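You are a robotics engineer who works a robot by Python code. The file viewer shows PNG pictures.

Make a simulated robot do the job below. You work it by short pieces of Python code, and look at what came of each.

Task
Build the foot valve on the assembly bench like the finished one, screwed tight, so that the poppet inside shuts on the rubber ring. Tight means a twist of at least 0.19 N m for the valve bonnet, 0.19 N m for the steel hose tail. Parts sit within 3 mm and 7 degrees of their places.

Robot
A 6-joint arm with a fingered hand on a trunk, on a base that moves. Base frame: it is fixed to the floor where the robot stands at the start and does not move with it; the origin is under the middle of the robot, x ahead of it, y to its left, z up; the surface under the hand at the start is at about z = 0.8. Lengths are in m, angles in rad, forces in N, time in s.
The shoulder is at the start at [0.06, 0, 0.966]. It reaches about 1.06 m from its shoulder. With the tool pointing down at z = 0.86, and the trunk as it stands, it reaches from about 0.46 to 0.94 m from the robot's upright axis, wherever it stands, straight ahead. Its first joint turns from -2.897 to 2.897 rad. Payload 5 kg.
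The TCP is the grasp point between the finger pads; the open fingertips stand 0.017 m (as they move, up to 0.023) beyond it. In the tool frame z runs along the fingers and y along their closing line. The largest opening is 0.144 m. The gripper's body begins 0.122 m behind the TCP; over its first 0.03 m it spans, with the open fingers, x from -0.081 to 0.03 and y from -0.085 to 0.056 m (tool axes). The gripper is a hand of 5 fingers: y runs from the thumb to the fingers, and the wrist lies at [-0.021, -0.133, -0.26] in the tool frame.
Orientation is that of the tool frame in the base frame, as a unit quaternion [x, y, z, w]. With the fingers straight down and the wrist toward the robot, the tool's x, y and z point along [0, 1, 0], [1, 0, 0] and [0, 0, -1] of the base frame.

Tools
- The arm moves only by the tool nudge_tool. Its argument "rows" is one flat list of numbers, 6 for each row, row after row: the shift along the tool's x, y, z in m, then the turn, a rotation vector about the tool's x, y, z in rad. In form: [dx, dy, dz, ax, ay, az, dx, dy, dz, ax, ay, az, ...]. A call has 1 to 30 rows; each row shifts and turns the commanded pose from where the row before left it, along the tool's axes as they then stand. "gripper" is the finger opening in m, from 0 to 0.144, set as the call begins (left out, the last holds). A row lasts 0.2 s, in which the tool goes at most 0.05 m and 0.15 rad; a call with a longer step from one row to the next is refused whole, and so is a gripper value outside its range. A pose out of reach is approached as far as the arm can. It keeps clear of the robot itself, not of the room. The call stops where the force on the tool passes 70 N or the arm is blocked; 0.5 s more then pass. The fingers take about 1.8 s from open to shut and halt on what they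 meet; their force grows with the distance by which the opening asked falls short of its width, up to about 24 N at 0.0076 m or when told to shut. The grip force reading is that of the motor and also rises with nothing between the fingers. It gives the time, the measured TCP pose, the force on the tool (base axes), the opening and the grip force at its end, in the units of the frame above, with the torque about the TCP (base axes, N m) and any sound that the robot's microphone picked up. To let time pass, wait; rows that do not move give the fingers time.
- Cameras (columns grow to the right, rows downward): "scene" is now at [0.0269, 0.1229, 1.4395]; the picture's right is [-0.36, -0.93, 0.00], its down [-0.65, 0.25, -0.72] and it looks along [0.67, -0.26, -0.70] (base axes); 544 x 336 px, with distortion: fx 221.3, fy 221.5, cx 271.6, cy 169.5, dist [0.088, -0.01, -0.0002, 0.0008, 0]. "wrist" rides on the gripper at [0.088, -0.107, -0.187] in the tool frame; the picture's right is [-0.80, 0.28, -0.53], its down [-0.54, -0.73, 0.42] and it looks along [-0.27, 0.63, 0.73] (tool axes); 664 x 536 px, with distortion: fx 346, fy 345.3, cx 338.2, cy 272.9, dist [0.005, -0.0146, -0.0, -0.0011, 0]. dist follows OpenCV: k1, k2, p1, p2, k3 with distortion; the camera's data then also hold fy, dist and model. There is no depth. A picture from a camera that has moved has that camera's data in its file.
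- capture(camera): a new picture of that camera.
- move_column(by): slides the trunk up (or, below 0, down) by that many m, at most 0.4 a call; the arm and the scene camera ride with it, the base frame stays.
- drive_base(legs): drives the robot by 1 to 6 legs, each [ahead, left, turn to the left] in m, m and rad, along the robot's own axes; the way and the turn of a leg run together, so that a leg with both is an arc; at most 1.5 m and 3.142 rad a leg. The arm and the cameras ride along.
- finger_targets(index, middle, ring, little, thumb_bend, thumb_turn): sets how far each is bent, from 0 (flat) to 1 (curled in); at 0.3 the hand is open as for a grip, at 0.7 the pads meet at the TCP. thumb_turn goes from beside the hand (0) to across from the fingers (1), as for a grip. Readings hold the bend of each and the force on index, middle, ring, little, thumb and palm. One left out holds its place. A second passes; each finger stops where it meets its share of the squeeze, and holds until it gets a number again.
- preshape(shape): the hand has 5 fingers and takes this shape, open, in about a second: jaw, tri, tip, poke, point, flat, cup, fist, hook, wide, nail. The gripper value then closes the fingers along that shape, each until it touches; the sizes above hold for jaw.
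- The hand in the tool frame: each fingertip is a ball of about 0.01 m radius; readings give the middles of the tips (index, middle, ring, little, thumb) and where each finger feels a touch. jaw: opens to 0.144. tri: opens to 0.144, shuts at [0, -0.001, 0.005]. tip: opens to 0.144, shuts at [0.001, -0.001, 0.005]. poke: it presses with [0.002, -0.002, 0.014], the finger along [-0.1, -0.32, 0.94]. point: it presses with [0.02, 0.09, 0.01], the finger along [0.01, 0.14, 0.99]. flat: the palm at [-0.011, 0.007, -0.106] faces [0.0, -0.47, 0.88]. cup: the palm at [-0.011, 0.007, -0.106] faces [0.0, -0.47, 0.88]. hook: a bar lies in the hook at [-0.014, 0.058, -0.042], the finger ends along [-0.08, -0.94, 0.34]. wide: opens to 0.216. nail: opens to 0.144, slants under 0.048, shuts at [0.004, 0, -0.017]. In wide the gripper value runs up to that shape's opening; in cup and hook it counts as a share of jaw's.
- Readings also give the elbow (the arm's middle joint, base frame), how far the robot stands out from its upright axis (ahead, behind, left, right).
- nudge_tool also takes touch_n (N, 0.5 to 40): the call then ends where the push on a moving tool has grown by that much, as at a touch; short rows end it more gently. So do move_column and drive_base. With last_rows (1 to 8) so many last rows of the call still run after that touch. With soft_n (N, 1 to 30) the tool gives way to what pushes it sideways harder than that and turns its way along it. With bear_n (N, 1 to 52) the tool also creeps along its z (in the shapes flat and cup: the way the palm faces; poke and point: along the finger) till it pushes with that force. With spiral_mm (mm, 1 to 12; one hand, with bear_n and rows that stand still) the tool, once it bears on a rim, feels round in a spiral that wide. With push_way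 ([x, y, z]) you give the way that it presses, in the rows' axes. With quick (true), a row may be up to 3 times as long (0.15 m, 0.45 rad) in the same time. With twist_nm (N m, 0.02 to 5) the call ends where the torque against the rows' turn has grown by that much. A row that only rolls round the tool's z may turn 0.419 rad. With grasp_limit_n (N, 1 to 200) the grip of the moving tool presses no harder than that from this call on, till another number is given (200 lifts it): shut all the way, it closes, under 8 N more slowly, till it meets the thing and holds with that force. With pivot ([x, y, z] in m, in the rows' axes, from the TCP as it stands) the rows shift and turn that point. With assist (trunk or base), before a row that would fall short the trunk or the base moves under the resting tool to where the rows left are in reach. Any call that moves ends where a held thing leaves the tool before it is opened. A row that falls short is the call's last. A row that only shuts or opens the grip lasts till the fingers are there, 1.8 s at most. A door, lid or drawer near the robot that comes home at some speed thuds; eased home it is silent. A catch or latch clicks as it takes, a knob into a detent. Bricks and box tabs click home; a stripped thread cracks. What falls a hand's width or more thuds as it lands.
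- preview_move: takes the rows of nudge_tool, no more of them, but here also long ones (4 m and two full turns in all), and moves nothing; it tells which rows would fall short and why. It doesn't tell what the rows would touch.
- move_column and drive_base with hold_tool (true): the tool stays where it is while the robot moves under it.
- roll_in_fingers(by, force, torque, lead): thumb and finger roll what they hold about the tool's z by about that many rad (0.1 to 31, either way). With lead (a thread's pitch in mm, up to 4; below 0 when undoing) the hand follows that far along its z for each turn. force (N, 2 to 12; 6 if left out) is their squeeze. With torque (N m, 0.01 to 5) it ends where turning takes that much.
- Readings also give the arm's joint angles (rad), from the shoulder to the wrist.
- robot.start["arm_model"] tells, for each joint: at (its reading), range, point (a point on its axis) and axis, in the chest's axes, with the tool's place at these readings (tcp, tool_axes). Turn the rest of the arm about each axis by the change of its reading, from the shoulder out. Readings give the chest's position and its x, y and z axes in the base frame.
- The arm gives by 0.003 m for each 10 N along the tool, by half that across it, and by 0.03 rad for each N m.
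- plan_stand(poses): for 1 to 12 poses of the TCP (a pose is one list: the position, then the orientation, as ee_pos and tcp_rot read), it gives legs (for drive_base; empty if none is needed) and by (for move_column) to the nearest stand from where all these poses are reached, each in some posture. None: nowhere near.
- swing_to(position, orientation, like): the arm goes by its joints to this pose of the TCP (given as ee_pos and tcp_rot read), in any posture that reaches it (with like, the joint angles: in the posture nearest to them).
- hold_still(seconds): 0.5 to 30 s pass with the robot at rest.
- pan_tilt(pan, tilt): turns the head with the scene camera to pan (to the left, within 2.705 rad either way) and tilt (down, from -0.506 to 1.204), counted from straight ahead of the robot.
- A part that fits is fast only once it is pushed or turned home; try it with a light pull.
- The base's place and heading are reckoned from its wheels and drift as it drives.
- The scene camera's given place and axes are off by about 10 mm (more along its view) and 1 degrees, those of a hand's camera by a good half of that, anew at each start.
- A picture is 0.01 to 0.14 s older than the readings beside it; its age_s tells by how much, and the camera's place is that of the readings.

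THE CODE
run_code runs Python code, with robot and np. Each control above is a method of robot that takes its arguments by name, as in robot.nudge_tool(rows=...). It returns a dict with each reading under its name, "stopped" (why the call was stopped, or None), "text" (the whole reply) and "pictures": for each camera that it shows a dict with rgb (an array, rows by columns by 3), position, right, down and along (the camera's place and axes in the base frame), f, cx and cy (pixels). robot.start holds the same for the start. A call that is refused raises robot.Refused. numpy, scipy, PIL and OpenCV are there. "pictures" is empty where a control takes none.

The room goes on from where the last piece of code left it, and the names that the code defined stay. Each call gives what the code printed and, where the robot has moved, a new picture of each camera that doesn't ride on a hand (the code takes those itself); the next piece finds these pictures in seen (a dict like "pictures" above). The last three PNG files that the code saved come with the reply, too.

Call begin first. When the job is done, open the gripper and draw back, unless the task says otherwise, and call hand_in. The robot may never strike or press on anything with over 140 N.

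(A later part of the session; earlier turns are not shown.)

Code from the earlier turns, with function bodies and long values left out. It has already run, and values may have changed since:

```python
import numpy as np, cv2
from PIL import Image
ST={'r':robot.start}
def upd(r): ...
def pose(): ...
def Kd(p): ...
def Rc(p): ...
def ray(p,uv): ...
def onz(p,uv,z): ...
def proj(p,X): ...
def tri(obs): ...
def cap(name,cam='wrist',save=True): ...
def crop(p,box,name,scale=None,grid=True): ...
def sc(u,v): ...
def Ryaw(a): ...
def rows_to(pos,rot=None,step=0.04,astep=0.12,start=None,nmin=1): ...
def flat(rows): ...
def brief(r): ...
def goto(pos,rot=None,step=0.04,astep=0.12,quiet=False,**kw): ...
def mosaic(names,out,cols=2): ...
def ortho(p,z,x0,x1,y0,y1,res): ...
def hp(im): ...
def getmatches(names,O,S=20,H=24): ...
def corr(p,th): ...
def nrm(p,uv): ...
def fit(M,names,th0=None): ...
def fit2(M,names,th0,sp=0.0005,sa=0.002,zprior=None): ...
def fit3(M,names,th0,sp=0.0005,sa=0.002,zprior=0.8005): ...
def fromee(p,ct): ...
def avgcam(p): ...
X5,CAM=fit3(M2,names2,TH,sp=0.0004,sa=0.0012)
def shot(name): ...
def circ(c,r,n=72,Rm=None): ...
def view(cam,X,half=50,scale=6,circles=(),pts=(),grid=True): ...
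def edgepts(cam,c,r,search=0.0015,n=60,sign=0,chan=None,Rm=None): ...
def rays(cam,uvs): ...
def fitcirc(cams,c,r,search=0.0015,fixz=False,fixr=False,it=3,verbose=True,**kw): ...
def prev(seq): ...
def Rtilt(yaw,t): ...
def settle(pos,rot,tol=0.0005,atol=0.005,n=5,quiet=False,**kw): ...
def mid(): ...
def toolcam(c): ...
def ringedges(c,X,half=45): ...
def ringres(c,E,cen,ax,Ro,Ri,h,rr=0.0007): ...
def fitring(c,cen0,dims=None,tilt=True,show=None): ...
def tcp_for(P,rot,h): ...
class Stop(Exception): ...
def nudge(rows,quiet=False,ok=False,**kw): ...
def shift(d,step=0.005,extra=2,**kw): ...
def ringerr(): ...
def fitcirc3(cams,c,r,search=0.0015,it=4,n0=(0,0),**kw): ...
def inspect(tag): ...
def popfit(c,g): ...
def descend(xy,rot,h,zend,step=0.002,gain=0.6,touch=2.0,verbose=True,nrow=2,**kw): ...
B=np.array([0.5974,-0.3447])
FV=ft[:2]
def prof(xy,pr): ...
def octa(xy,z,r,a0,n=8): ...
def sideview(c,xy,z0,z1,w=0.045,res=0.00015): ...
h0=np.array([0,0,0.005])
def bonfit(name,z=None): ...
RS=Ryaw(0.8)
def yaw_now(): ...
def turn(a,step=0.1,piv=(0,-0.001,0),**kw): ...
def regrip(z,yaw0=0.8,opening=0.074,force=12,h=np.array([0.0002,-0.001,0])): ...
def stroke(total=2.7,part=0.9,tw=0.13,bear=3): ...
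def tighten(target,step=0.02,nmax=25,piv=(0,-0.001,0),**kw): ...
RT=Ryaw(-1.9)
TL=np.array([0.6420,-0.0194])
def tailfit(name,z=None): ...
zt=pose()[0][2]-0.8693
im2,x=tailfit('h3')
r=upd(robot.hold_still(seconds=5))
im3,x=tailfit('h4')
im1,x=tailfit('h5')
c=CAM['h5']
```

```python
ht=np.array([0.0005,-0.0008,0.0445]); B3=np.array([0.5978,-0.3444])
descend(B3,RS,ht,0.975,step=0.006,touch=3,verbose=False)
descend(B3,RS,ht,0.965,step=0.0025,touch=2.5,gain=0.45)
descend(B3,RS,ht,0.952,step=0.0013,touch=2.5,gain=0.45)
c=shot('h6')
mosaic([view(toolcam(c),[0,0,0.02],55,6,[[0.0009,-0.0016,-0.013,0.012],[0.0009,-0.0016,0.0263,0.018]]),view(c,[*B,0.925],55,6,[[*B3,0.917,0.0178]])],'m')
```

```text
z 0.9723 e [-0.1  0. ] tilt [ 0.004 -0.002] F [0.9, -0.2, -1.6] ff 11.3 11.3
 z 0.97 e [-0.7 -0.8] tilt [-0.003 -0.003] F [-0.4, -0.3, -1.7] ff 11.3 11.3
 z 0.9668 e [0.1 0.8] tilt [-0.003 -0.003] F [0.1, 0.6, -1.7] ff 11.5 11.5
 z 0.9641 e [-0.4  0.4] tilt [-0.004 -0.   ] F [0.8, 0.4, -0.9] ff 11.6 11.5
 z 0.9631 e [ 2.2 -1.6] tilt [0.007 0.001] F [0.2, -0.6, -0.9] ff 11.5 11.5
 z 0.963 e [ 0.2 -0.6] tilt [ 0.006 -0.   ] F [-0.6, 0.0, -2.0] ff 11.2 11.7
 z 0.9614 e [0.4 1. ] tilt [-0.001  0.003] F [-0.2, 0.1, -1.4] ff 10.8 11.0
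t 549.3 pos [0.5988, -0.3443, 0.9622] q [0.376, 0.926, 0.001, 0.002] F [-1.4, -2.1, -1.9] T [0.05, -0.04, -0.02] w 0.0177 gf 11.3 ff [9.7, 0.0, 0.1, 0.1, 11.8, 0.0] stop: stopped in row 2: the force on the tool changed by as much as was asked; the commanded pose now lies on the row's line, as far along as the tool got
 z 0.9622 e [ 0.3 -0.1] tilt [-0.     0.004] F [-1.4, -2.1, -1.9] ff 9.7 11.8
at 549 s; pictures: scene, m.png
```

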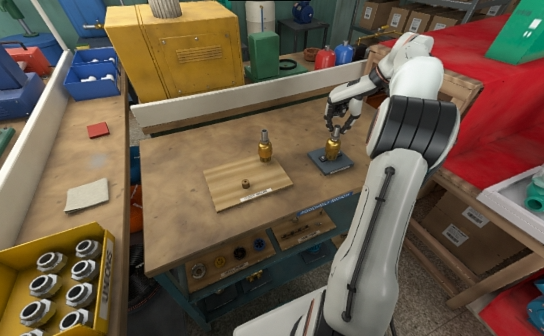

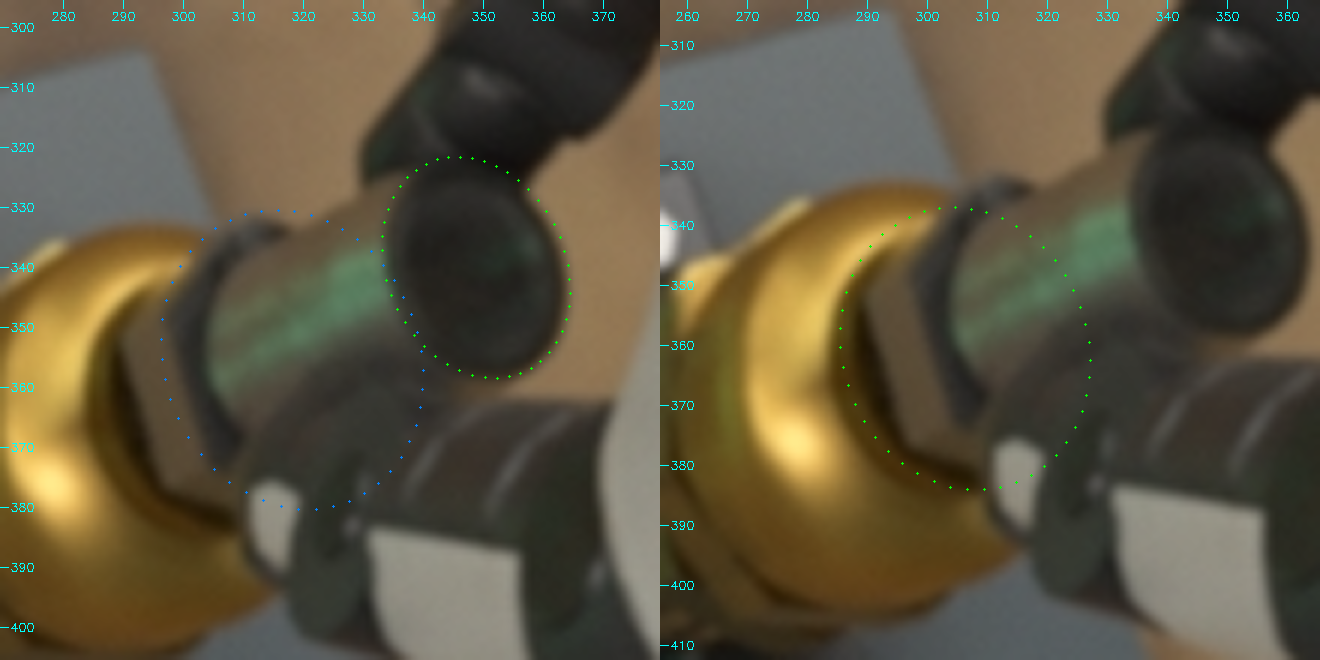

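```python
r=nudge([[0]*6]*10,bear_n=3,soft_n=2); print(r.get('mean force'),r.get('touch'))
r=upd(robot.hold_still(seconds=1)); print(r['ee_pos'],r['mean force'])
c=shot('h7')
mosaic([view(toolcam(c),[0,0,0.02],55,6,[[0.0009,-0.0016,-0.013,0.012],[0.0009,-0.0016,0.0263,0.018]]),view(c,[*B,0.925],55,6,[[*B3,0.917,0.0178]])],'m')
```

```text
t 551.5 pos [0.5987, -0.3445, 0.9618] q [0.377, 0.926, 0.001, 0.002] F [-0.6, -0.7, 3.3] T [0.07, -0.03, 0.01] w 0.0178 gf 11.2 ff [11.2, 0.0, 0.0, 0.1, 11.5, 0.0] stop: None
[0.65, -1.66, 1.51] [[0.0003, 0.0123, 0.0056], None, None, None, [0.0001, -0.0133, 0.0054]]
[0.5986, -0.3445, 0.9619] [0.29, -0.47, 2.6]
at 553 s; pictures: scene, m.png
```

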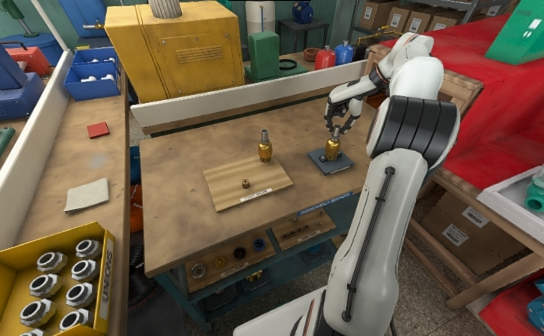

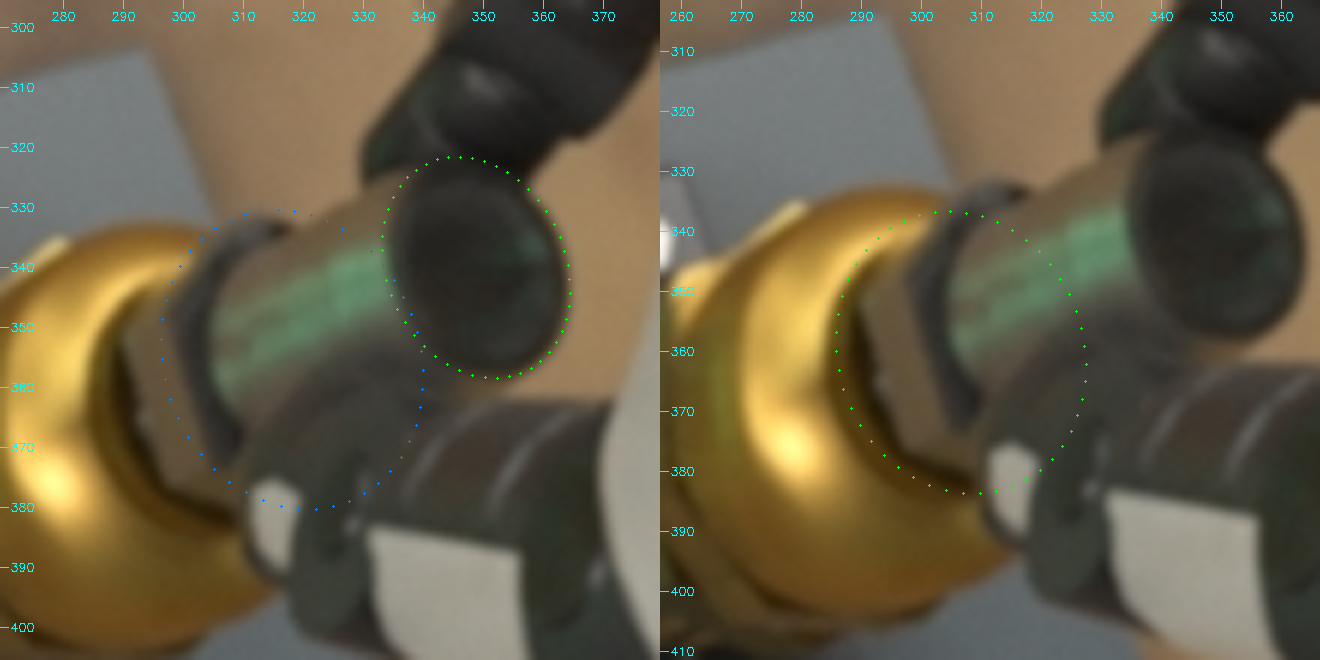

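```python
for i in range(5):
    r=turn(0.55,bear_n=3,twist_nm=0.12,piv=(0.0004,-0.0006,0))
    if r['stopped']: break
c=shot('h8')
mosaic([view(toolcam(c),[0,0,0.02],55,6,[[0.0009,-0.0016,-0.013,0.012],[0.0009,-0.0016,0.0263,0.018]]),view(c,[*B,0.925],55,6,[[*B3,0.917,0.0178]])],'m')
```

```text
t 554.1 pos [0.5984, -0.3446, 0.9618] q [0.613, 0.79, 0.002, -0.003] F [0.0, -1.2, 0.7] T [-0.01, -0.04, 0.02] w 0.0178 gf 11.4 ff [11.5, 0.1, 0.1, 0.0, 11.8, 0.1] stop: None
   yaw 0.251 [[-0.0004, 0.0123, 0.0056], None, None, None, [-0.0001, -0.0121, 0.0045]] [0.766, 0.382, 0.0, 1.426, 0.284, 1.246, -1.599]
t 555.7 pos [0.5988, -0.3452, 0.9606] q [0.805, 0.593, 0.002, 0.0] F [-0.8, -1.2, -0.1] T [0.01, -0.06, 0.02] w 0.0178 gf 10.5 ff [11.7, 0.1, 0.1, 0.0, 11.7, 0.0] stop: None
   yaw -0.301 [[-0.0001, 0.013, 0.0057], None, None, None, [-0.0001, -0.0131, 0.0047]] [0.679, 0.216, 0.0, 1.649, 0.148, 0.81, -0.796]
t 557.3 pos [0.5978, -0.3459, 0.96] q [0.936, 0.352, 0.004, 0.001] F [0.4, 0.0, 0.6] T [-0.01, -0.03, 0.04] w 0.0178 gf 11.1 ff [11.3, 0.0, 0.0, 0.0, 11.3, 0.0] stop: None
   yaw -0.851 [[-0.0003, 0.012, 0.0056], None, None, None, [0.0015, -0.0132, 0.0053]] [0.539, 0.175, 0.0, 1.705, -0.501, 0.763, 0.298]
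t 558.9 pos [0.5975, -0.3455, 0.9599] q [0.996, 0.086, 0.002, -0.002] F [0.7, -0.5, 0.9] T [-0.06, 0.03, 0.01] w 0.0178 gf 11.1 ff [11.4, 0.1, 0.0, 0.0, 10.9, 0.1] stop: None
   yaw -1.399 [[0.0004, 0.0115, 0.0068], None, None, None, [0.0012, -0.0136, 0.0053]] [0.415, 0.271, 0.0, 1.578, -0.955, 1.171, 0.939]
t 560.5 pos [0.5971, -0.3442, 0.9591] q [0.982, -0.191, 0.002, 0.002] F [-0.2, -0.7, 2.3] T [-0.03, 0.02, -0.01] w 0.0178 gf 10.9 ff [11.9, 0.0, 0.0, 0.0, 11.3, 0.0] stop: None
   yaw -1.955 [[0.0, 0.0129, 0.0059], None, None, None, [0.0009, -0.0124, 0.0055]] [0.358, 0.464, 0.0, 1.307, -1.175, 1.705, 1.197]
at 560 s; pictures: scene, m.png
```

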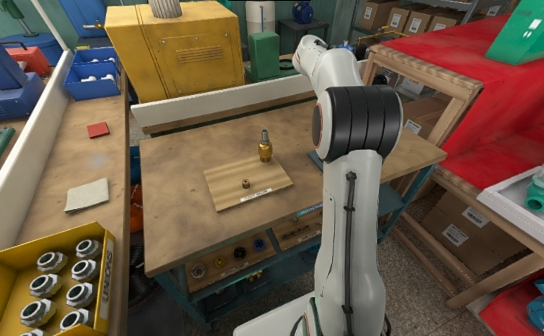

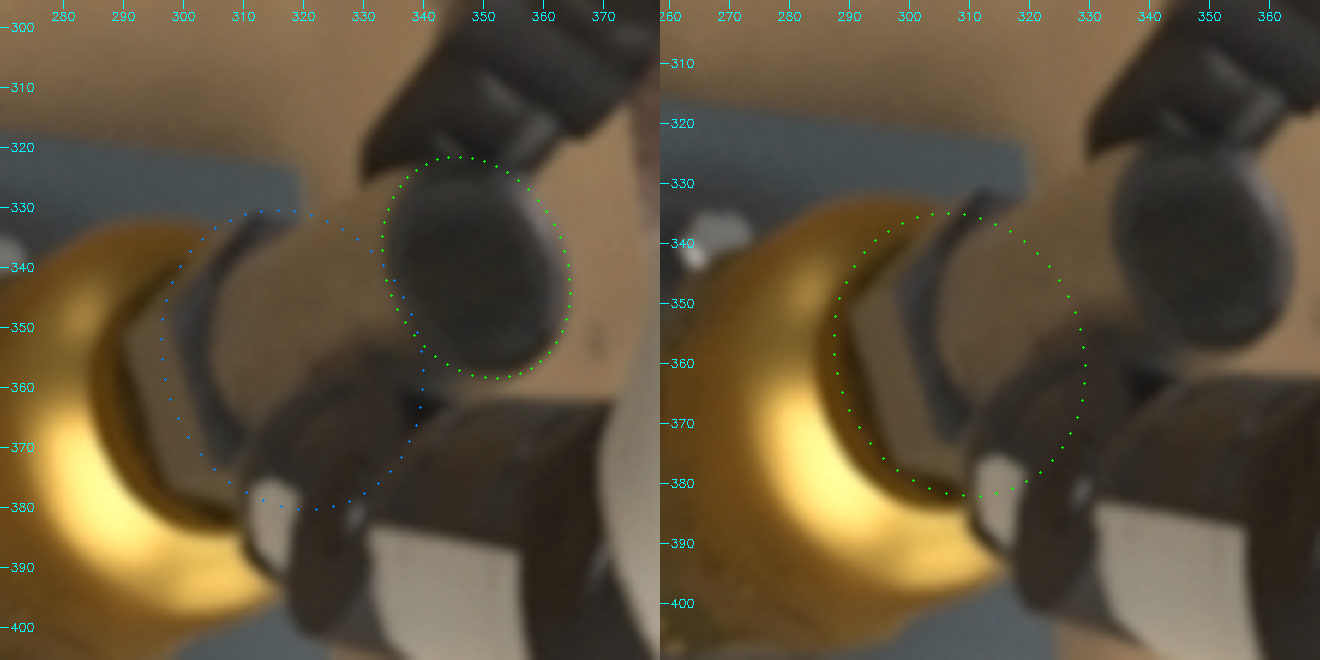

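```python
r=nudge([[0,0,-0.0005,0,0,0]]*10,touch_n=6)
r=upd(robot.hold_still(seconds=1)); print(r['ee_pos'],r['mean force'])
```

```text
t 563.0 pos [0.5973, -0.3445, 0.9608] q [0.982, -0.188, 0.001, 0.001] F [-1.0, 0.2, -4.3] T [-0.05, 0.02, 0.03] w 0.0176 gf 11.3 ff [10.2, 0.1, 0.0, 0.0, 10.5, 0.0] stop: stopped in row 10: the force on the tool changed by as much as was asked; the commanded pose now lies on the row's line, as far along as the tool got
[0.5973, -0.3445, 0.9608] [-1.01, 0.41, -3.42]
at 564 s; pictures: scene
```

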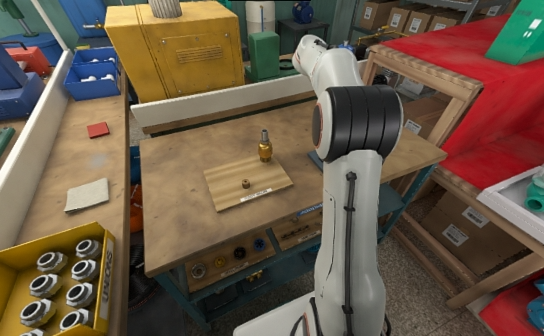

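```python
B2=np.array([0.5977,-0.3445])
def stroke(total=2.7,part=0.9,tw=0.12,bear=3):
    for i in range(int(round(total/part))):
        r=turn(part,bear_n=bear,twist_nm=tw,piv=(0.0003,-0.0005,0))
        if r['stopped']: return True
    return False
zz=0.957; ims=[]
for k in range(3):
    regrip(zz,opening=0.046,force=12,h=np.array([0.0003,-0.0005,0])); zz-=0.0008
    c=shot('h9'); ims.append(view(toolcam(c),[0,0,0.02],55,4))
    done=stroke()
    c=shot('h10'); ims.append(view(toolcam(c),[0,0,0.02],55,4))
    if done: break
mosaic(ims,'m'); print(done)
```

```text
regrip err [ 1.1 -0.8 -1. ] F [-0.3, 0.8, 0.0] w 0.0195 ff [11.5, 0.0, 0.0, 0.1, 10.5, 0.1] [[0.0001, 0.0128, 0.0062], None, None, None, [0.0018, -0.0129, 0.0038]]
t 577.5 pos [0.5984, -0.3448, 0.9559] q [0.741, 0.671, -0.001, 0.003] F [-2.2, -0.6, 3.2] T [0.0, 0.05, 0.03] w 0.0195 gf 11.8 ff [10.8, 0.0, 0.0, 0.1, 13.7, 0.0] stop: None
   yaw -0.099 [[0.0004, 0.0124, 0.0062], None, None, None, [0.0002, -0.0127, 0.0044]] [0.717, 0.265, 0.0, 1.599, 0.267, 0.92, -1.136]
t 579.8 pos [0.5968, -0.3457, 0.9562] q [0.96, 0.281, 0.004, 0.002] F [-2.8, 0.8, 2.3] T [0.01, 0.04, 0.02] w 0.0195 gf 11.9 ff [11.0, 0.0, 0.0, 0.0, 13.4, 0.0] stop: None
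   yaw -1.001 [[0.0004, 0.0119, 0.0061], None, None, None, [0.0, -0.014, 0.0036]] [0.503, 0.19, 0.0, 1.698, -0.667, 0.827, 0.546]
t 582.0 pos [0.597, -0.3452, 0.9552] q [0.986, -0.164, 0.004, 0.003] F [-5.2, 3.1, 3.5] T [0.03, 0.04, 0.01] w 0.0183 gf 12.2 ff [11.2, 0.0, 0.0, 0.1, 12.4, 0.0] stop: None
   yaw -1.9 [[-0.0002, 0.0117, 0.0057], None, None, None, [0.0001, -0.0135, 0.0046]] [0.36, 0.442, 0.0, 1.354, -1.154, 1.632, 1.203]
regrip err [ 0.2 -0.6  0.4] F [1.1, 1.3, 0.0] w 0.0177 ff [12.2, 0.1, 0.1, 0.0, 10.3, 0.0] [[0.0001, 0.0113, 0.0056], None, None, None, [0.0009, -0.0128, 0.0053]]
t 593.8 pos [0.5988, -0.345, 0.9555] q [0.742, 0.671, 0.001, -0.003] F [2.3, 2.6, 1.7] T [-0.01, -0.05, 0.01] w 0.0177 gf 12.4 ff [13.1, 0.1, 0.0, 0.0, 11.6, 0.0] stop: None
   yaw -0.1 [[0.0002, 0.0132, 0.0059], None, None, None, [0.0009, -0.0132, 0.0042]] [0.719, 0.271, 0.0, 1.592, 0.264, 0.937, -1.136]
t 596.0 pos [0.5983, -0.3455, 0.9552] q [0.96, 0.282, 0.003, -0.002] F [4.4, -0.2, 3.6] T [-0.01, -0.06, 0.06] w 0.0177 gf 11.6 ff [13.0, 0.1, 0.1, 0.1, 11.6, 0.0] stop: None
   yaw -0.999 [[0.0004, 0.0127, 0.0065], None, None, None, [0.0017, -0.0136, 0.0039]] [0.503, 0.192, 0.0, 1.693, -0.66, 0.836, 0.536]
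t 598.2 pos [0.598, -0.3452, 0.9539] q [0.986, -0.166, 0.003, 0.002] F [3.2, 0.0, 4.3] T [0.03, -0.01, -0.01] w 0.0174 gf 11.8 ff [11.8, 0.1, 0.0, 0.0, 13.3, 0.0] stop: None
   yaw -1.904 [[0.0, 0.0123, 0.0052], None, None, None, [0.0005, -0.0142, 0.0042]] [0.361, 0.445, 0.0, 1.349, -1.155, 1.639, 1.196]
regrip err [ 0.3 -0.5 -0.3] F [-0.3, -0.3, 0.4] w 0.0214 ff [10.4, 0.1, 0.1, 0.0, 10.3, 0.1] [[-0.0003, 0.0142, 0.0061], None, None, None, [0.001, -0.0135, 0.0041]]
t 611.0 pos [0.5974, -0.3452, 0.9546] q [0.742, 0.67, 0.0, 0.001] F [0.1, -1.0, 1.3] T [0.03, 0.02, 0.02] w 0.0213 gf 11.9 ff [10.9, 0.0, 0.0, 0.1, 11.4, 0.0] stop: None
   yaw -0.102 [[-0.0001, 0.0132, 0.0064], None, None, None, [0.0009, -0.0131, 0.0041]] [0.719, 0.265, 0.0, 1.599, 0.267, 0.923, -1.134]
t 613.4 pos [0.5979, -0.3446, 0.9539] q [0.96, 0.281, -0.001, 0.002] F [-0.6, 0.1, 2.6] T [-0.02, 0.0, 0.02] w 0.0213 gf 12.5 ff [11.0, 0.1, 0.1, 0.0, 11.5, 0.0] stop: None
   yaw -1.001 [[-0.0008, 0.0125, 0.0068], None, None, None, [0.0003, -0.0131, 0.0035]] [0.497, 0.192, 0.0, 1.696, -0.679, 0.834, 0.552]
t 615.6 pos [0.5981, -0.3441, 0.9534] q [0.986, -0.164, 0.001, 0.002] F [-2.9, 1.2, 3.4] T [-0.02, -0.01, 0.03] w 0.0212 gf 11.9 ff [11.2, 0.0, 0.1, 0.0, 12.2, 0.0] stop: None
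   yaw -1.9 [[0.0005, 0.0133, 0.0061], None, None, None, [0.0009, -0.0128, 0.0044]] [0.36, 0.45, 0.0, 1.346, -1.157, 1.641, 1.196]
False
at 616 s; pictures: scene, m.png
```

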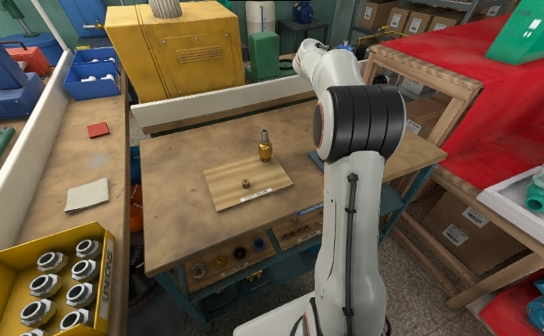

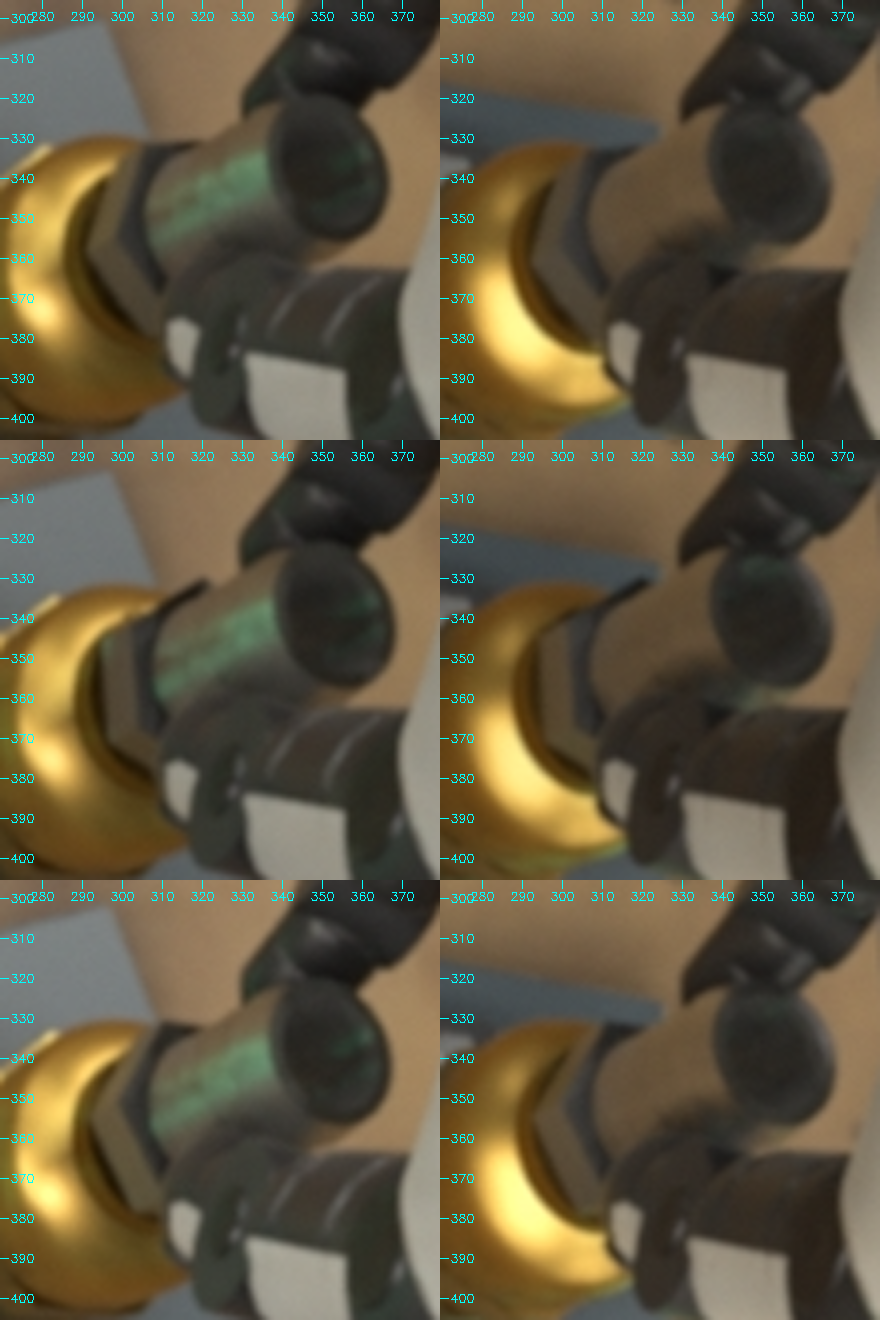

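```python
zz=0.954; ims=[]
for k in range(4):
    regrip(zz,opening=0.046,force=14,h=np.array([0.0003,-0.0005,0])); zz-=0.0007
    c=shot('h9'); ims.append(view(toolcam(c),[0,0,0.02],55,4))
    done=stroke(tw=0.1)
    c=shot('h10'); ims.append(view(toolcam(c),[0,0,0.02],55,4))
    if done or ST['r']['wrist_torque'][2]>0.12: break
mosaic(ims,'m'); print(done)
```

```text
regrip err [ 0.3 -0.2  0.3] F [2.0, 1.3, 0.0] w 0.0176 ff [14.2, 0.0, 0.1, 0.0, 11.7, 0.1] [[-0.0008, 0.0123, 0.0065], None, None, None, [-0.0009, -0.0141, 0.0039]]
t 628.7 pos [0.5988, -0.3429, 0.953] q [0.742, 0.671, 0.002, 0.001] F [5.1, 2.5, 3.0] T [0.03, -0.11, 0.02] w 0.0176 gf 14.2 ff [17.3, 0.1, 0.0, 0.1, 12.2, 0.0] stop: None
   yaw -0.1 [[-0.0005, 0.0114, 0.0061], None, None, None, [-0.0006, -0.0138, 0.0039]] [0.717, 0.265, 0.0, 1.604, 0.274, 0.918, -1.136]
t 630.9 pos [0.5991, -0.3446, 0.9531] q [0.959, 0.283, 0.004, 0.002] F [5.0, -2.1, 1.9] T [-0.03, -0.09, 0.02] w 0.0176 gf 14.0 ff [17.5, 0.0, 0.0, 0.0, 12.0, 0.0] stop: None
   yaw -0.997 [[-0.0001, 0.0124, 0.0067], None, None, None, [0.0004, -0.0139, 0.0039]] [0.499, 0.19, 0.0, 1.702, -0.668, 0.822, 0.552]
t 633.2 pos [0.5984, -0.3454, 0.9517] q [0.987, -0.162, 0.004, 0.001] F [5.4, -3.9, 4.2] T [-0.01, -0.05, 0.04] w 0.0193 gf 13.9 ff [16.3, 0.0, 0.0, 0.1, 14.2, 0.0] stop: None
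   yaw -1.896 [[-0.0002, 0.0113, 0.0058], None, None, None, [0.0001, -0.0135, 0.0047]] [0.363, 0.445, 0.0, 1.356, -1.148, 1.625, 1.203]
regrip err [ 1.  -0.4  1.1] F [-0.4, -1.6, 0.6] w 0.0201 ff [13.0, 0.1, 0.0, 0.0, 13.6, 0.0] [[0.0018, 0.0126, 0.0063], None, None, None, [0.0025, -0.0123, 0.0043]]
t 648.1 pos [0.5988, -0.3457, 0.9522] q [0.742, 0.671, -0.001, -0.002] F [-1.6, -3.1, 1.5] T [0.0, 0.04, 0.01] w 0.02 gf 13.9 ff [13.6, 0.0, 0.0, 0.0, 15.0, 0.0] stop: None
   yaw -0.1 [[0.002, 0.0123, 0.0052], None, None, None, [-0.0001, -0.0127, 0.004]] [0.719, 0.271, 0.0, 1.595, 0.264, 0.927, -1.134]
t 650.3 pos [0.5971, -0.3462, 0.9527] q [0.959, 0.282, 0.001, 0.001] F [-7.1, -0.4, 3.8] T [0.0, 0.08, 0.01] w 0.0207 gf 14.1 ff [12.3, 0.0, 0.0, 0.0, 16.2, 0.1] stop: None
   yaw -0.999 [[0.0022, 0.0116, 0.0054], None, None, None, [0.0011, -0.0135, 0.0045]] [0.501, 0.195, 0.0, 1.696, -0.674, 0.831, 0.546]
t 652.5 pos [0.5969, -0.3429, 0.9526] q [0.986, -0.164, 0.003, 0.003] F [-7.1, 3.5, 3.5] T [0.0, 0.07, 0.02] w 0.0207 gf 13.9 ff [14.3, 0.0, 0.1, 0.0, 14.9, 0.0] stop: None
   yaw -1.9 [[0.0023, 0.0126, 0.0064], None, None, None, [0.0012, -0.0126, 0.0041]] [0.36, 0.445, 0.0, 1.356, -1.154, 1.63, 1.204]
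regrip err [ 0.3 -1.5 -0.2] F [2.6, 0.7, 0.7] w 0.0226 ff [13.6, 0.0, 0.0, 0.1, 10.9, 0.0] [[0.0022, 0.0136, 0.0064], None, None, None, [0.0016, -0.0135, 0.0037]]
t 667.8 pos [0.5988, -0.3461, 0.9513] q [0.741, 0.672, 0.002, 0.002] F [-0.7, 0.7, 2.6] T [0.0, 0.05, 0.02] w 0.0231 gf 14.3 ff [12.8, 0.0, 0.0, 0.0, 13.0, 0.0] stop: None
   yaw -0.098 [[0.0016, 0.0119, 0.0056], None, None, None, [-0.0009, -0.0135, 0.0041]] [0.721, 0.271, 0.0, 1.602, 0.279, 0.918, -1.147]
t 670.1 pos [0.5975, -0.3443, 0.9515] q [0.96, 0.28, 0.0, 0.002] F [-0.9, -0.1, 2.4] T [0.0, 0.04, 0.02] w 0.0233 gf 13.6 ff [12.1, 0.0, 0.0, 0.0, 13.0, 0.0] stop: None
   yaw -1.003 [[0.0016, 0.0119, 0.0056], None, None, None, [-0.0005, -0.0138, 0.004]] [0.499, 0.197, 0.0, 1.7, -0.679, 0.829, 0.557]
t 672.4 pos [0.5978, -0.3441, 0.9513] q [0.995, -0.097, 0.003, 0.004] F [-0.4, -0.8, 0.5] T [-0.01, -0.05, 0.21] w 0.023 gf 14.0 ff [13.2, 0.1, 0.0, 0.0, 12.8, 0.0] stop: stopped in row 9: the torque grew by the amount asked; the commanded pose is now the measured one
   yaw -1.765 [[0.0003, 0.0114, 0.0047], None, None, None, [-0.002, -0.0142, 0.0042]] [0.368, 0.396, 0.0, 1.431, -1.112, 1.492, 1.162]
True
at 672 s; pictures: scene, m.png
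```

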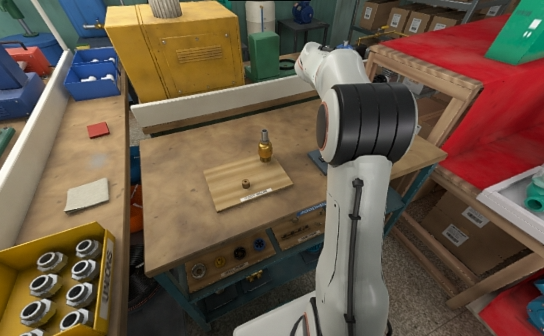

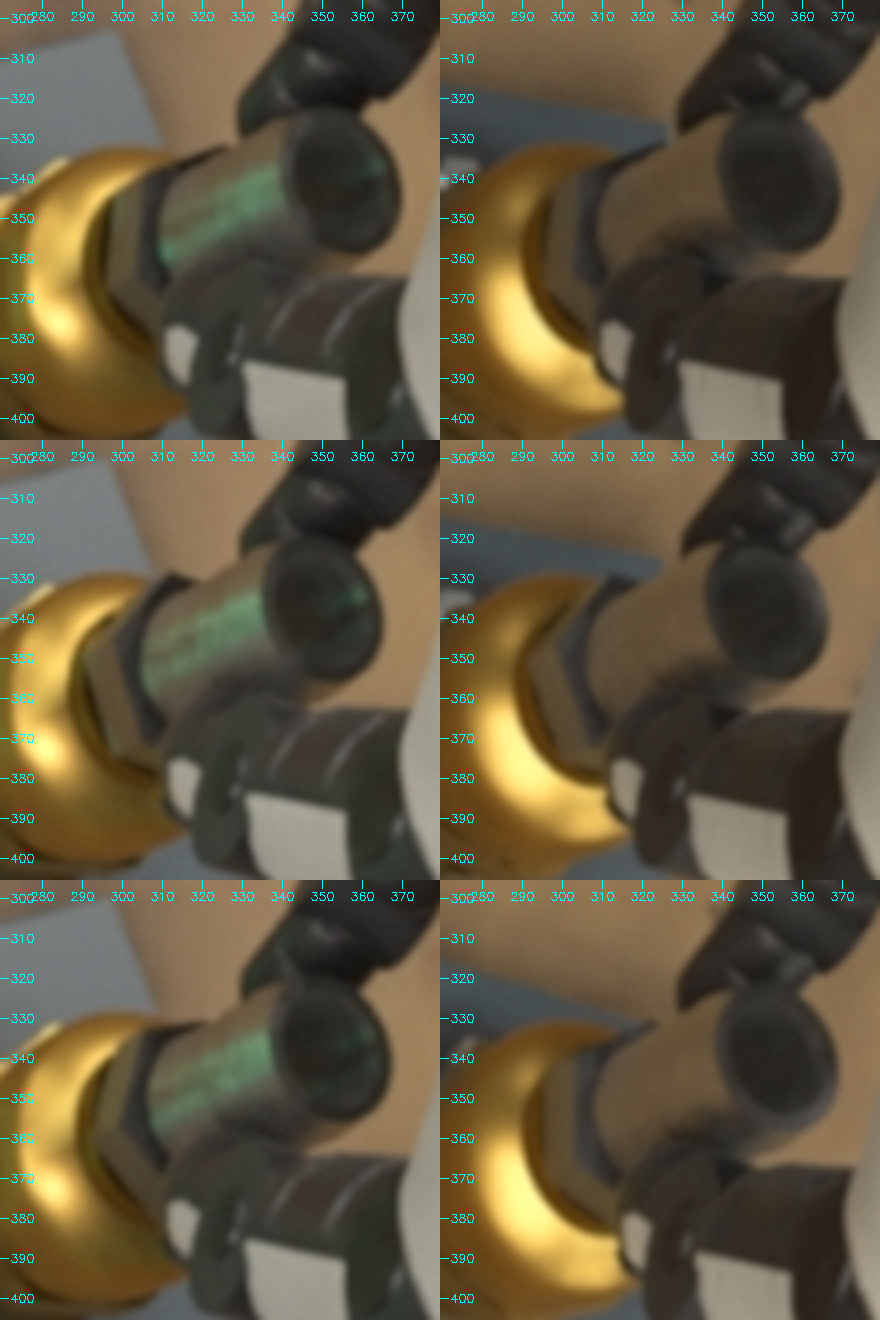

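```python
regrip(0.951,yaw0=0.6,opening=0.046,force=23,h=np.array([0.0003,-0.0005,0]))
c=shot('h11'); ims=[view(toolcam(c),[0,0,0.02],55,6)]
h=tighten(0.31,step=0.035,nmax=22,piv=(0.0003,-0.0005,0))
c=shot('h12'); ims.append(view(toolcam(c),[0,0,0.02],55,6))
mosaic(ims,'m'); print(ST['r'].get('touch'))
```

```text
regrip err [0.  0.6 0.2] F [0.2, 0.6, 0.2] w 0.0187 ff [22.6, 0.0, 0.0, 0.0, 21.1, 0.0] [[0.0001, 0.013, 0.0065], None, None, None, [0.0004, -0.013, 0.0045]]
0 yaw 0.563 T [0.03, -0.01, 0.12] F [-1.0, 2.0, 0.6] ff 23.0 21.9 tipx 0.0013 0.0002
1 yaw 0.528 T [0.08, 0.05, 0.1] F [-2.1, 3.2, 0.6] ff 23.2 22.4 tipx 0.0013 -0.0007
2 yaw 0.498 T [0.08, -0.01, 0.2] F [-2.7, 4.4, 0.5] ff 24.3 22.8 tipx 0.0013 -0.0007
3 yaw 0.468 T [0.04, -0.01, 0.18] F [-1.5, 3.1, 0.3] ff 24.2 22.5 tipx 0.0013 -0.0018
4 yaw 0.427 T [0.06, 0.03, 0.18] F [-3.2, 2.4, -0.7] ff 23.2 22.9 tipx 0.0013 -0.0018
5 yaw 0.394 T [0.04, -0.01, 0.16] F [-1.3, 3.8, -0.9] ff 24.1 21.9 tipx 0.0018 -0.0018
6 yaw 0.365 T [0.04, 0.02, 0.25] F [-0.2, 2.4, -0.3] ff 23.4 21.0 tipx 0.0018 -0.0018
7 yaw 0.324 T [0.03, -0.06, 0.24] F [-0.8, 2.1, -1.2] ff 23.2 21.4 tipx 0.0018 -0.0018
8 yaw 0.294 T [0.03, 0.01, 0.28] F [-0.8, 1.3, -0.4] ff 23.2 20.9 tipx 0.003 -0.0015
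9 yaw 0.258 T [0.01, -0.02, 0.35] F [-0.7, 0.7, 0.3] ff 22.9 21.4 tipx 0.003 -0.0004
[[0.0015, 0.012, 0.006], None, None, None, [0.0001, -0.0134, 0.0036]]
at 689 s; pictures: scene, m.png
```

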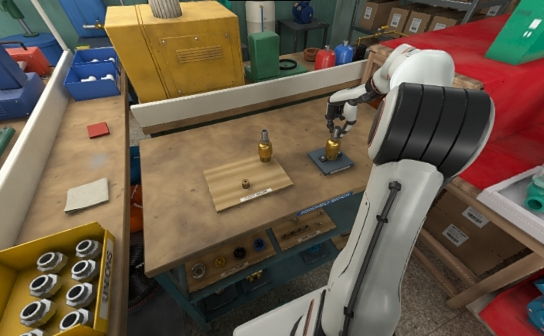

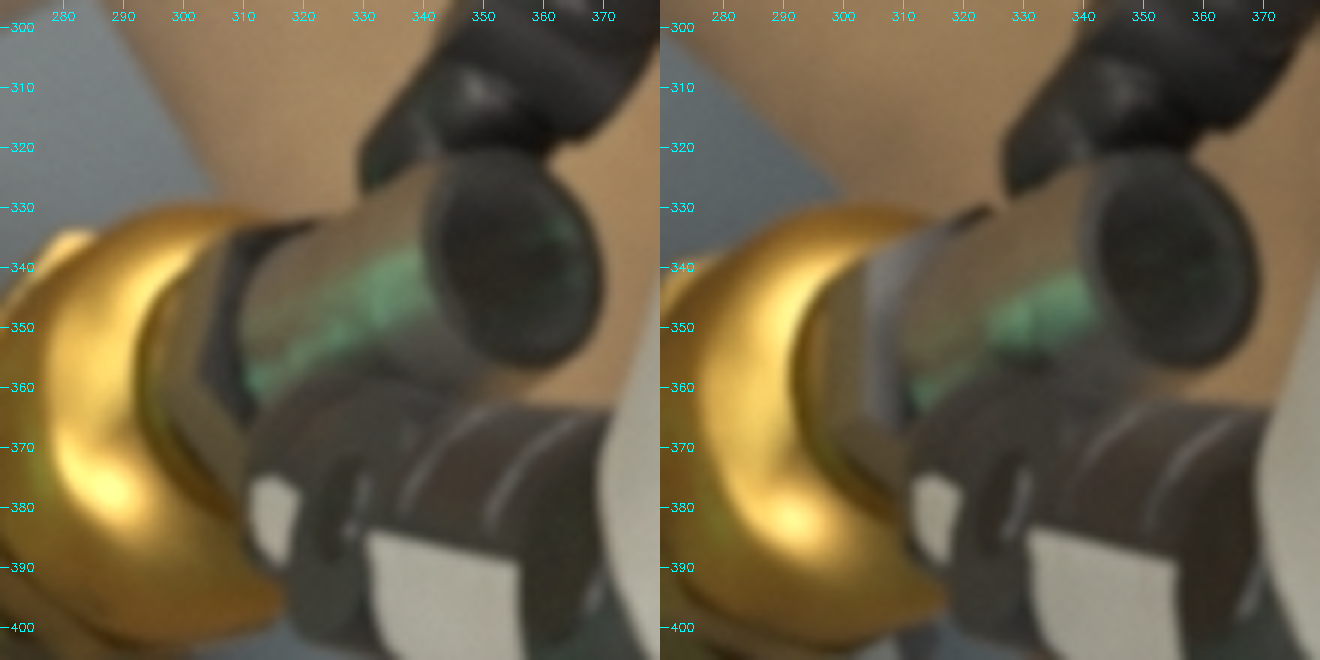

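```python
def meanT(n=6):
    v=[upd(robot.hold_still(seconds=0.5))['wrist_torque'][2] for _ in range(n)]
    print('T',v,round(np.mean(v),3),'yaw',round(yaw_now(),3)); return np.mean(v)
def hexview(name):
    c=shot(name); im,m,u,v=ortho(c,0.928,B2[0]-0.03,B2[0]+0.03,B2[1]-0.03,B2[1]+0.03,0.0001); return im[:600,:600]
ims=[ortho(CAM['h11'],0.928,B2[0]-0.03,B2[0]+0.03,B2[1]-0.03,B2[1]+0.03,0.0001)[0][:600,:600]]
T=meanT(); ims.append(hexview('h13'))
for i in range(4):
    if T>0.34: break
    nudge([[0,0,0,0,0,0.035],[0]*6],pivot=[0.0003,-0.0005,0],quiet=True); T=meanT(4); print(ST['r'].get('touch'))
ims.append(hexview('h14'))
mosaic([np.clip(i.astype(float)*1.7,0,255).astype(np.uint8) for i in ims],'m',cols=3)
```

```text
T [0.34, 0.32, 0.31, 0.34, 0.32, 0.31] 0.323 yaw 0.259
T [0.33, 0.33, 0.31, 0.39] 0.34 yaw 0.225
[[0.002, 0.0125, 0.0064], None, None, None, [0.002, -0.0128, 0.0038]]
T [0.33, 0.32, 0.3, 0.29] 0.31 yaw 0.193
[[0.0028, 0.0114, 0.0064], None, None, None, [0.0038, -0.0132, 0.0042]]
T [0.32, 0.32, 0.37, 0.31] 0.33 yaw 0.153
[[0.0031, 0.0117, 0.0068], None, None, None, [0.0028, -0.0139, 0.0042]]
T [0.37, 0.36, 0.35, 0.36] 0.36 yaw 0.119
[[0.0019, 0.012, 0.0058], None, None, None, [0.0035, -0.0144, 0.0037]]
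at 703 s; pictures: scene, m.png
```

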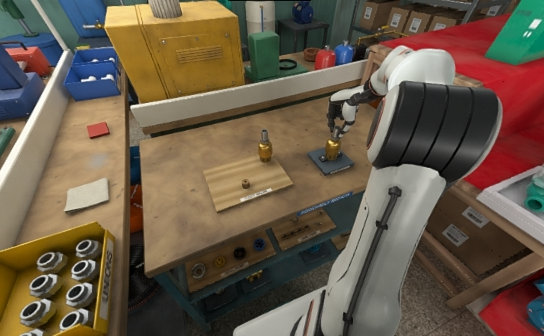

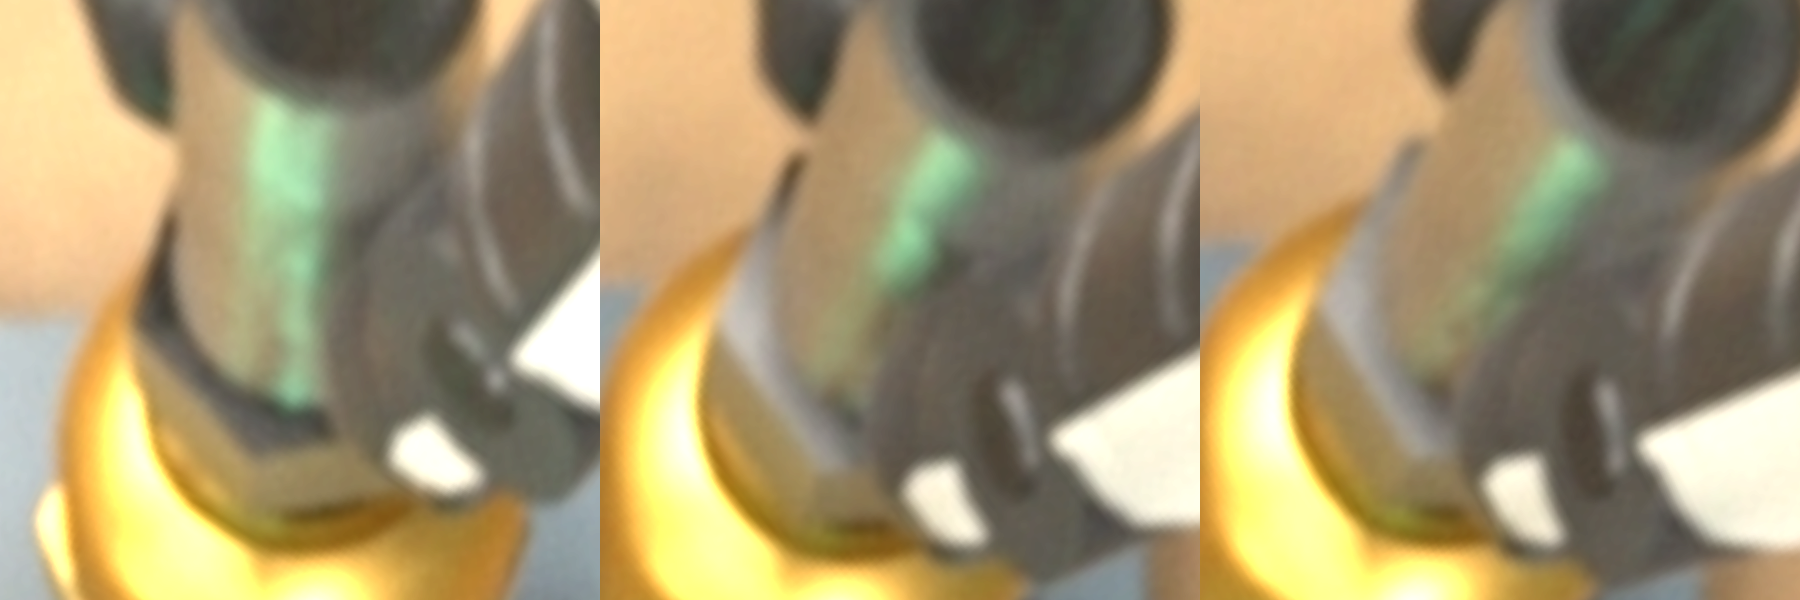

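```python
nudge([[0]*6]*3,gripper=0.06)
shift([0,0,0.03],step=0.006,extra=0); shift([0,0,0.06],step=0.015)
goto([0.66,-0.40,1.04],Ryaw(0.0)); nudge([[0]*6]*2,quiet=True); shot('y1')
goto([0.59,-0.36,1.04],Ryaw(-1.4)); nudge([[0]*6]*2,quiet=True); shot('y2')
goto([0.49,-0.43,1.04],Rtilt(-0.2,0.4)); goto([0.48,-0.44,0.90],Rtilt(-0.2,0.4)); nudge([[0]*6]*2,quiet=True); shot('y3')
goto([0.49,-0.43,1.05],Rtilt(-0.2,0.4))
YB=[CAM[n] for n in ['y1','y2','y3']]
tt,Ct=fitcirc3(YB,[*B,0.9655],0.0091,0.002,chan=[1,1,1],sign=1)
mosaic([sideview(YB[2],B,0.79,0.98,res=0.0002),sideview(CAM['h1'],FV,0.785,0.975,res=0.0002)[:950]],'m')
mosaic([view(YB[0],[*B,0.95],60,5,[Ct]),view(YB[1],[*B,0.95],60,5,[Ct])],'m2')
Image.fromarray(YB[2]['rgb']).save('w.png')
```

```text
t 706.1 pos [0.5977, -0.345, 0.951] q [0.667, 0.745, 0.004, -0.002] F [-0.3, -0.3, -1.0] T [-0.02, 0.02, 0.01] w 0.0594 gf 0.1 ff [0.1, 0.0, 0.0, 0.0, 0.1, 0.1] stop: None
t 707.7 pos [0.5982, -0.3458, 0.9814] q [0.667, 0.745, 0.004, -0.002] F [0.8, 0.4, 0.7] T [0.01, 0.0, -0.02] w 0.0594 gf 0.1 ff [0.1, 0.0, 0.0, 0.1, 0.0, 0.0] stop: None
t 709.1 pos [0.5987, -0.3445, 1.0422] q [0.668, 0.744, 0.002, -0.002] F [0.0, 0.5, 0.5] T [-0.03, 0.0, 0.01] w 0.0595 gf 0.1 ff [0.0, 0.0, 0.0, 0.0, 0.0, 0.0] stop: None
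t 710.3 pos [0.6604, -0.4, 1.04] q [0.708, 0.707, -0.001, -0.003] F [-0.3, -0.2, 0.0] T [0.02, 0.01, -0.04] w 0.0595 gf 0.1 ff [0.1, 0.0, 0.0, 0.0, 0.0, 0.0] stop: None
t 713.9 pos [0.5892, -0.3611, 1.0419] q [0.996, 0.086, 0.002, 0.002] F [-0.2, -0.1, 0.3] T [0.0, -0.02, 0.03] w 0.0595 gf 0.0 ff [0.0, 0.1, 0.1, 0.0, 0.1, 0.0] stop: None
t 717.5 pos [0.487, -0.4301, 1.0388] q [0.759, 0.62, 0.126, 0.152] F [0.5, 0.1, -0.1] T [-0.02, 0.03, 0.0] w 0.0595 gf 0.0 ff [0.0, 0.0, 0.0, 0.0, 0.0, 0.0] stop: None
t 718.8 pos [0.4797, -0.4411, 0.9004] q [0.759, 0.62, 0.127, 0.153] F [-0.3, -0.3, 0.8] T [0.0, 0.04, -0.02] w 0.0595 gf 0.1 ff [0.1, 0.0, 0.0, 0.0, 0.0, 0.0] stop: None
t 720.6 pos [0.4909, -0.4292, 1.0476] q [0.76, 0.619, 0.125, 0.155] F [0.3, 0.1, -0.6] T [-0.06, -0.04, -0.04] w 0.0595 gf 0.1 ff [0.0, 0.2, 0.0, 0.0, 0.0, 0.0] stop: None
[ 0.5975 -0.3435  0.968   0.0092 -0.011   0.0495] med 0.14 176
at 721 s; pictures: scene, m.png, m2.png, w.png
```

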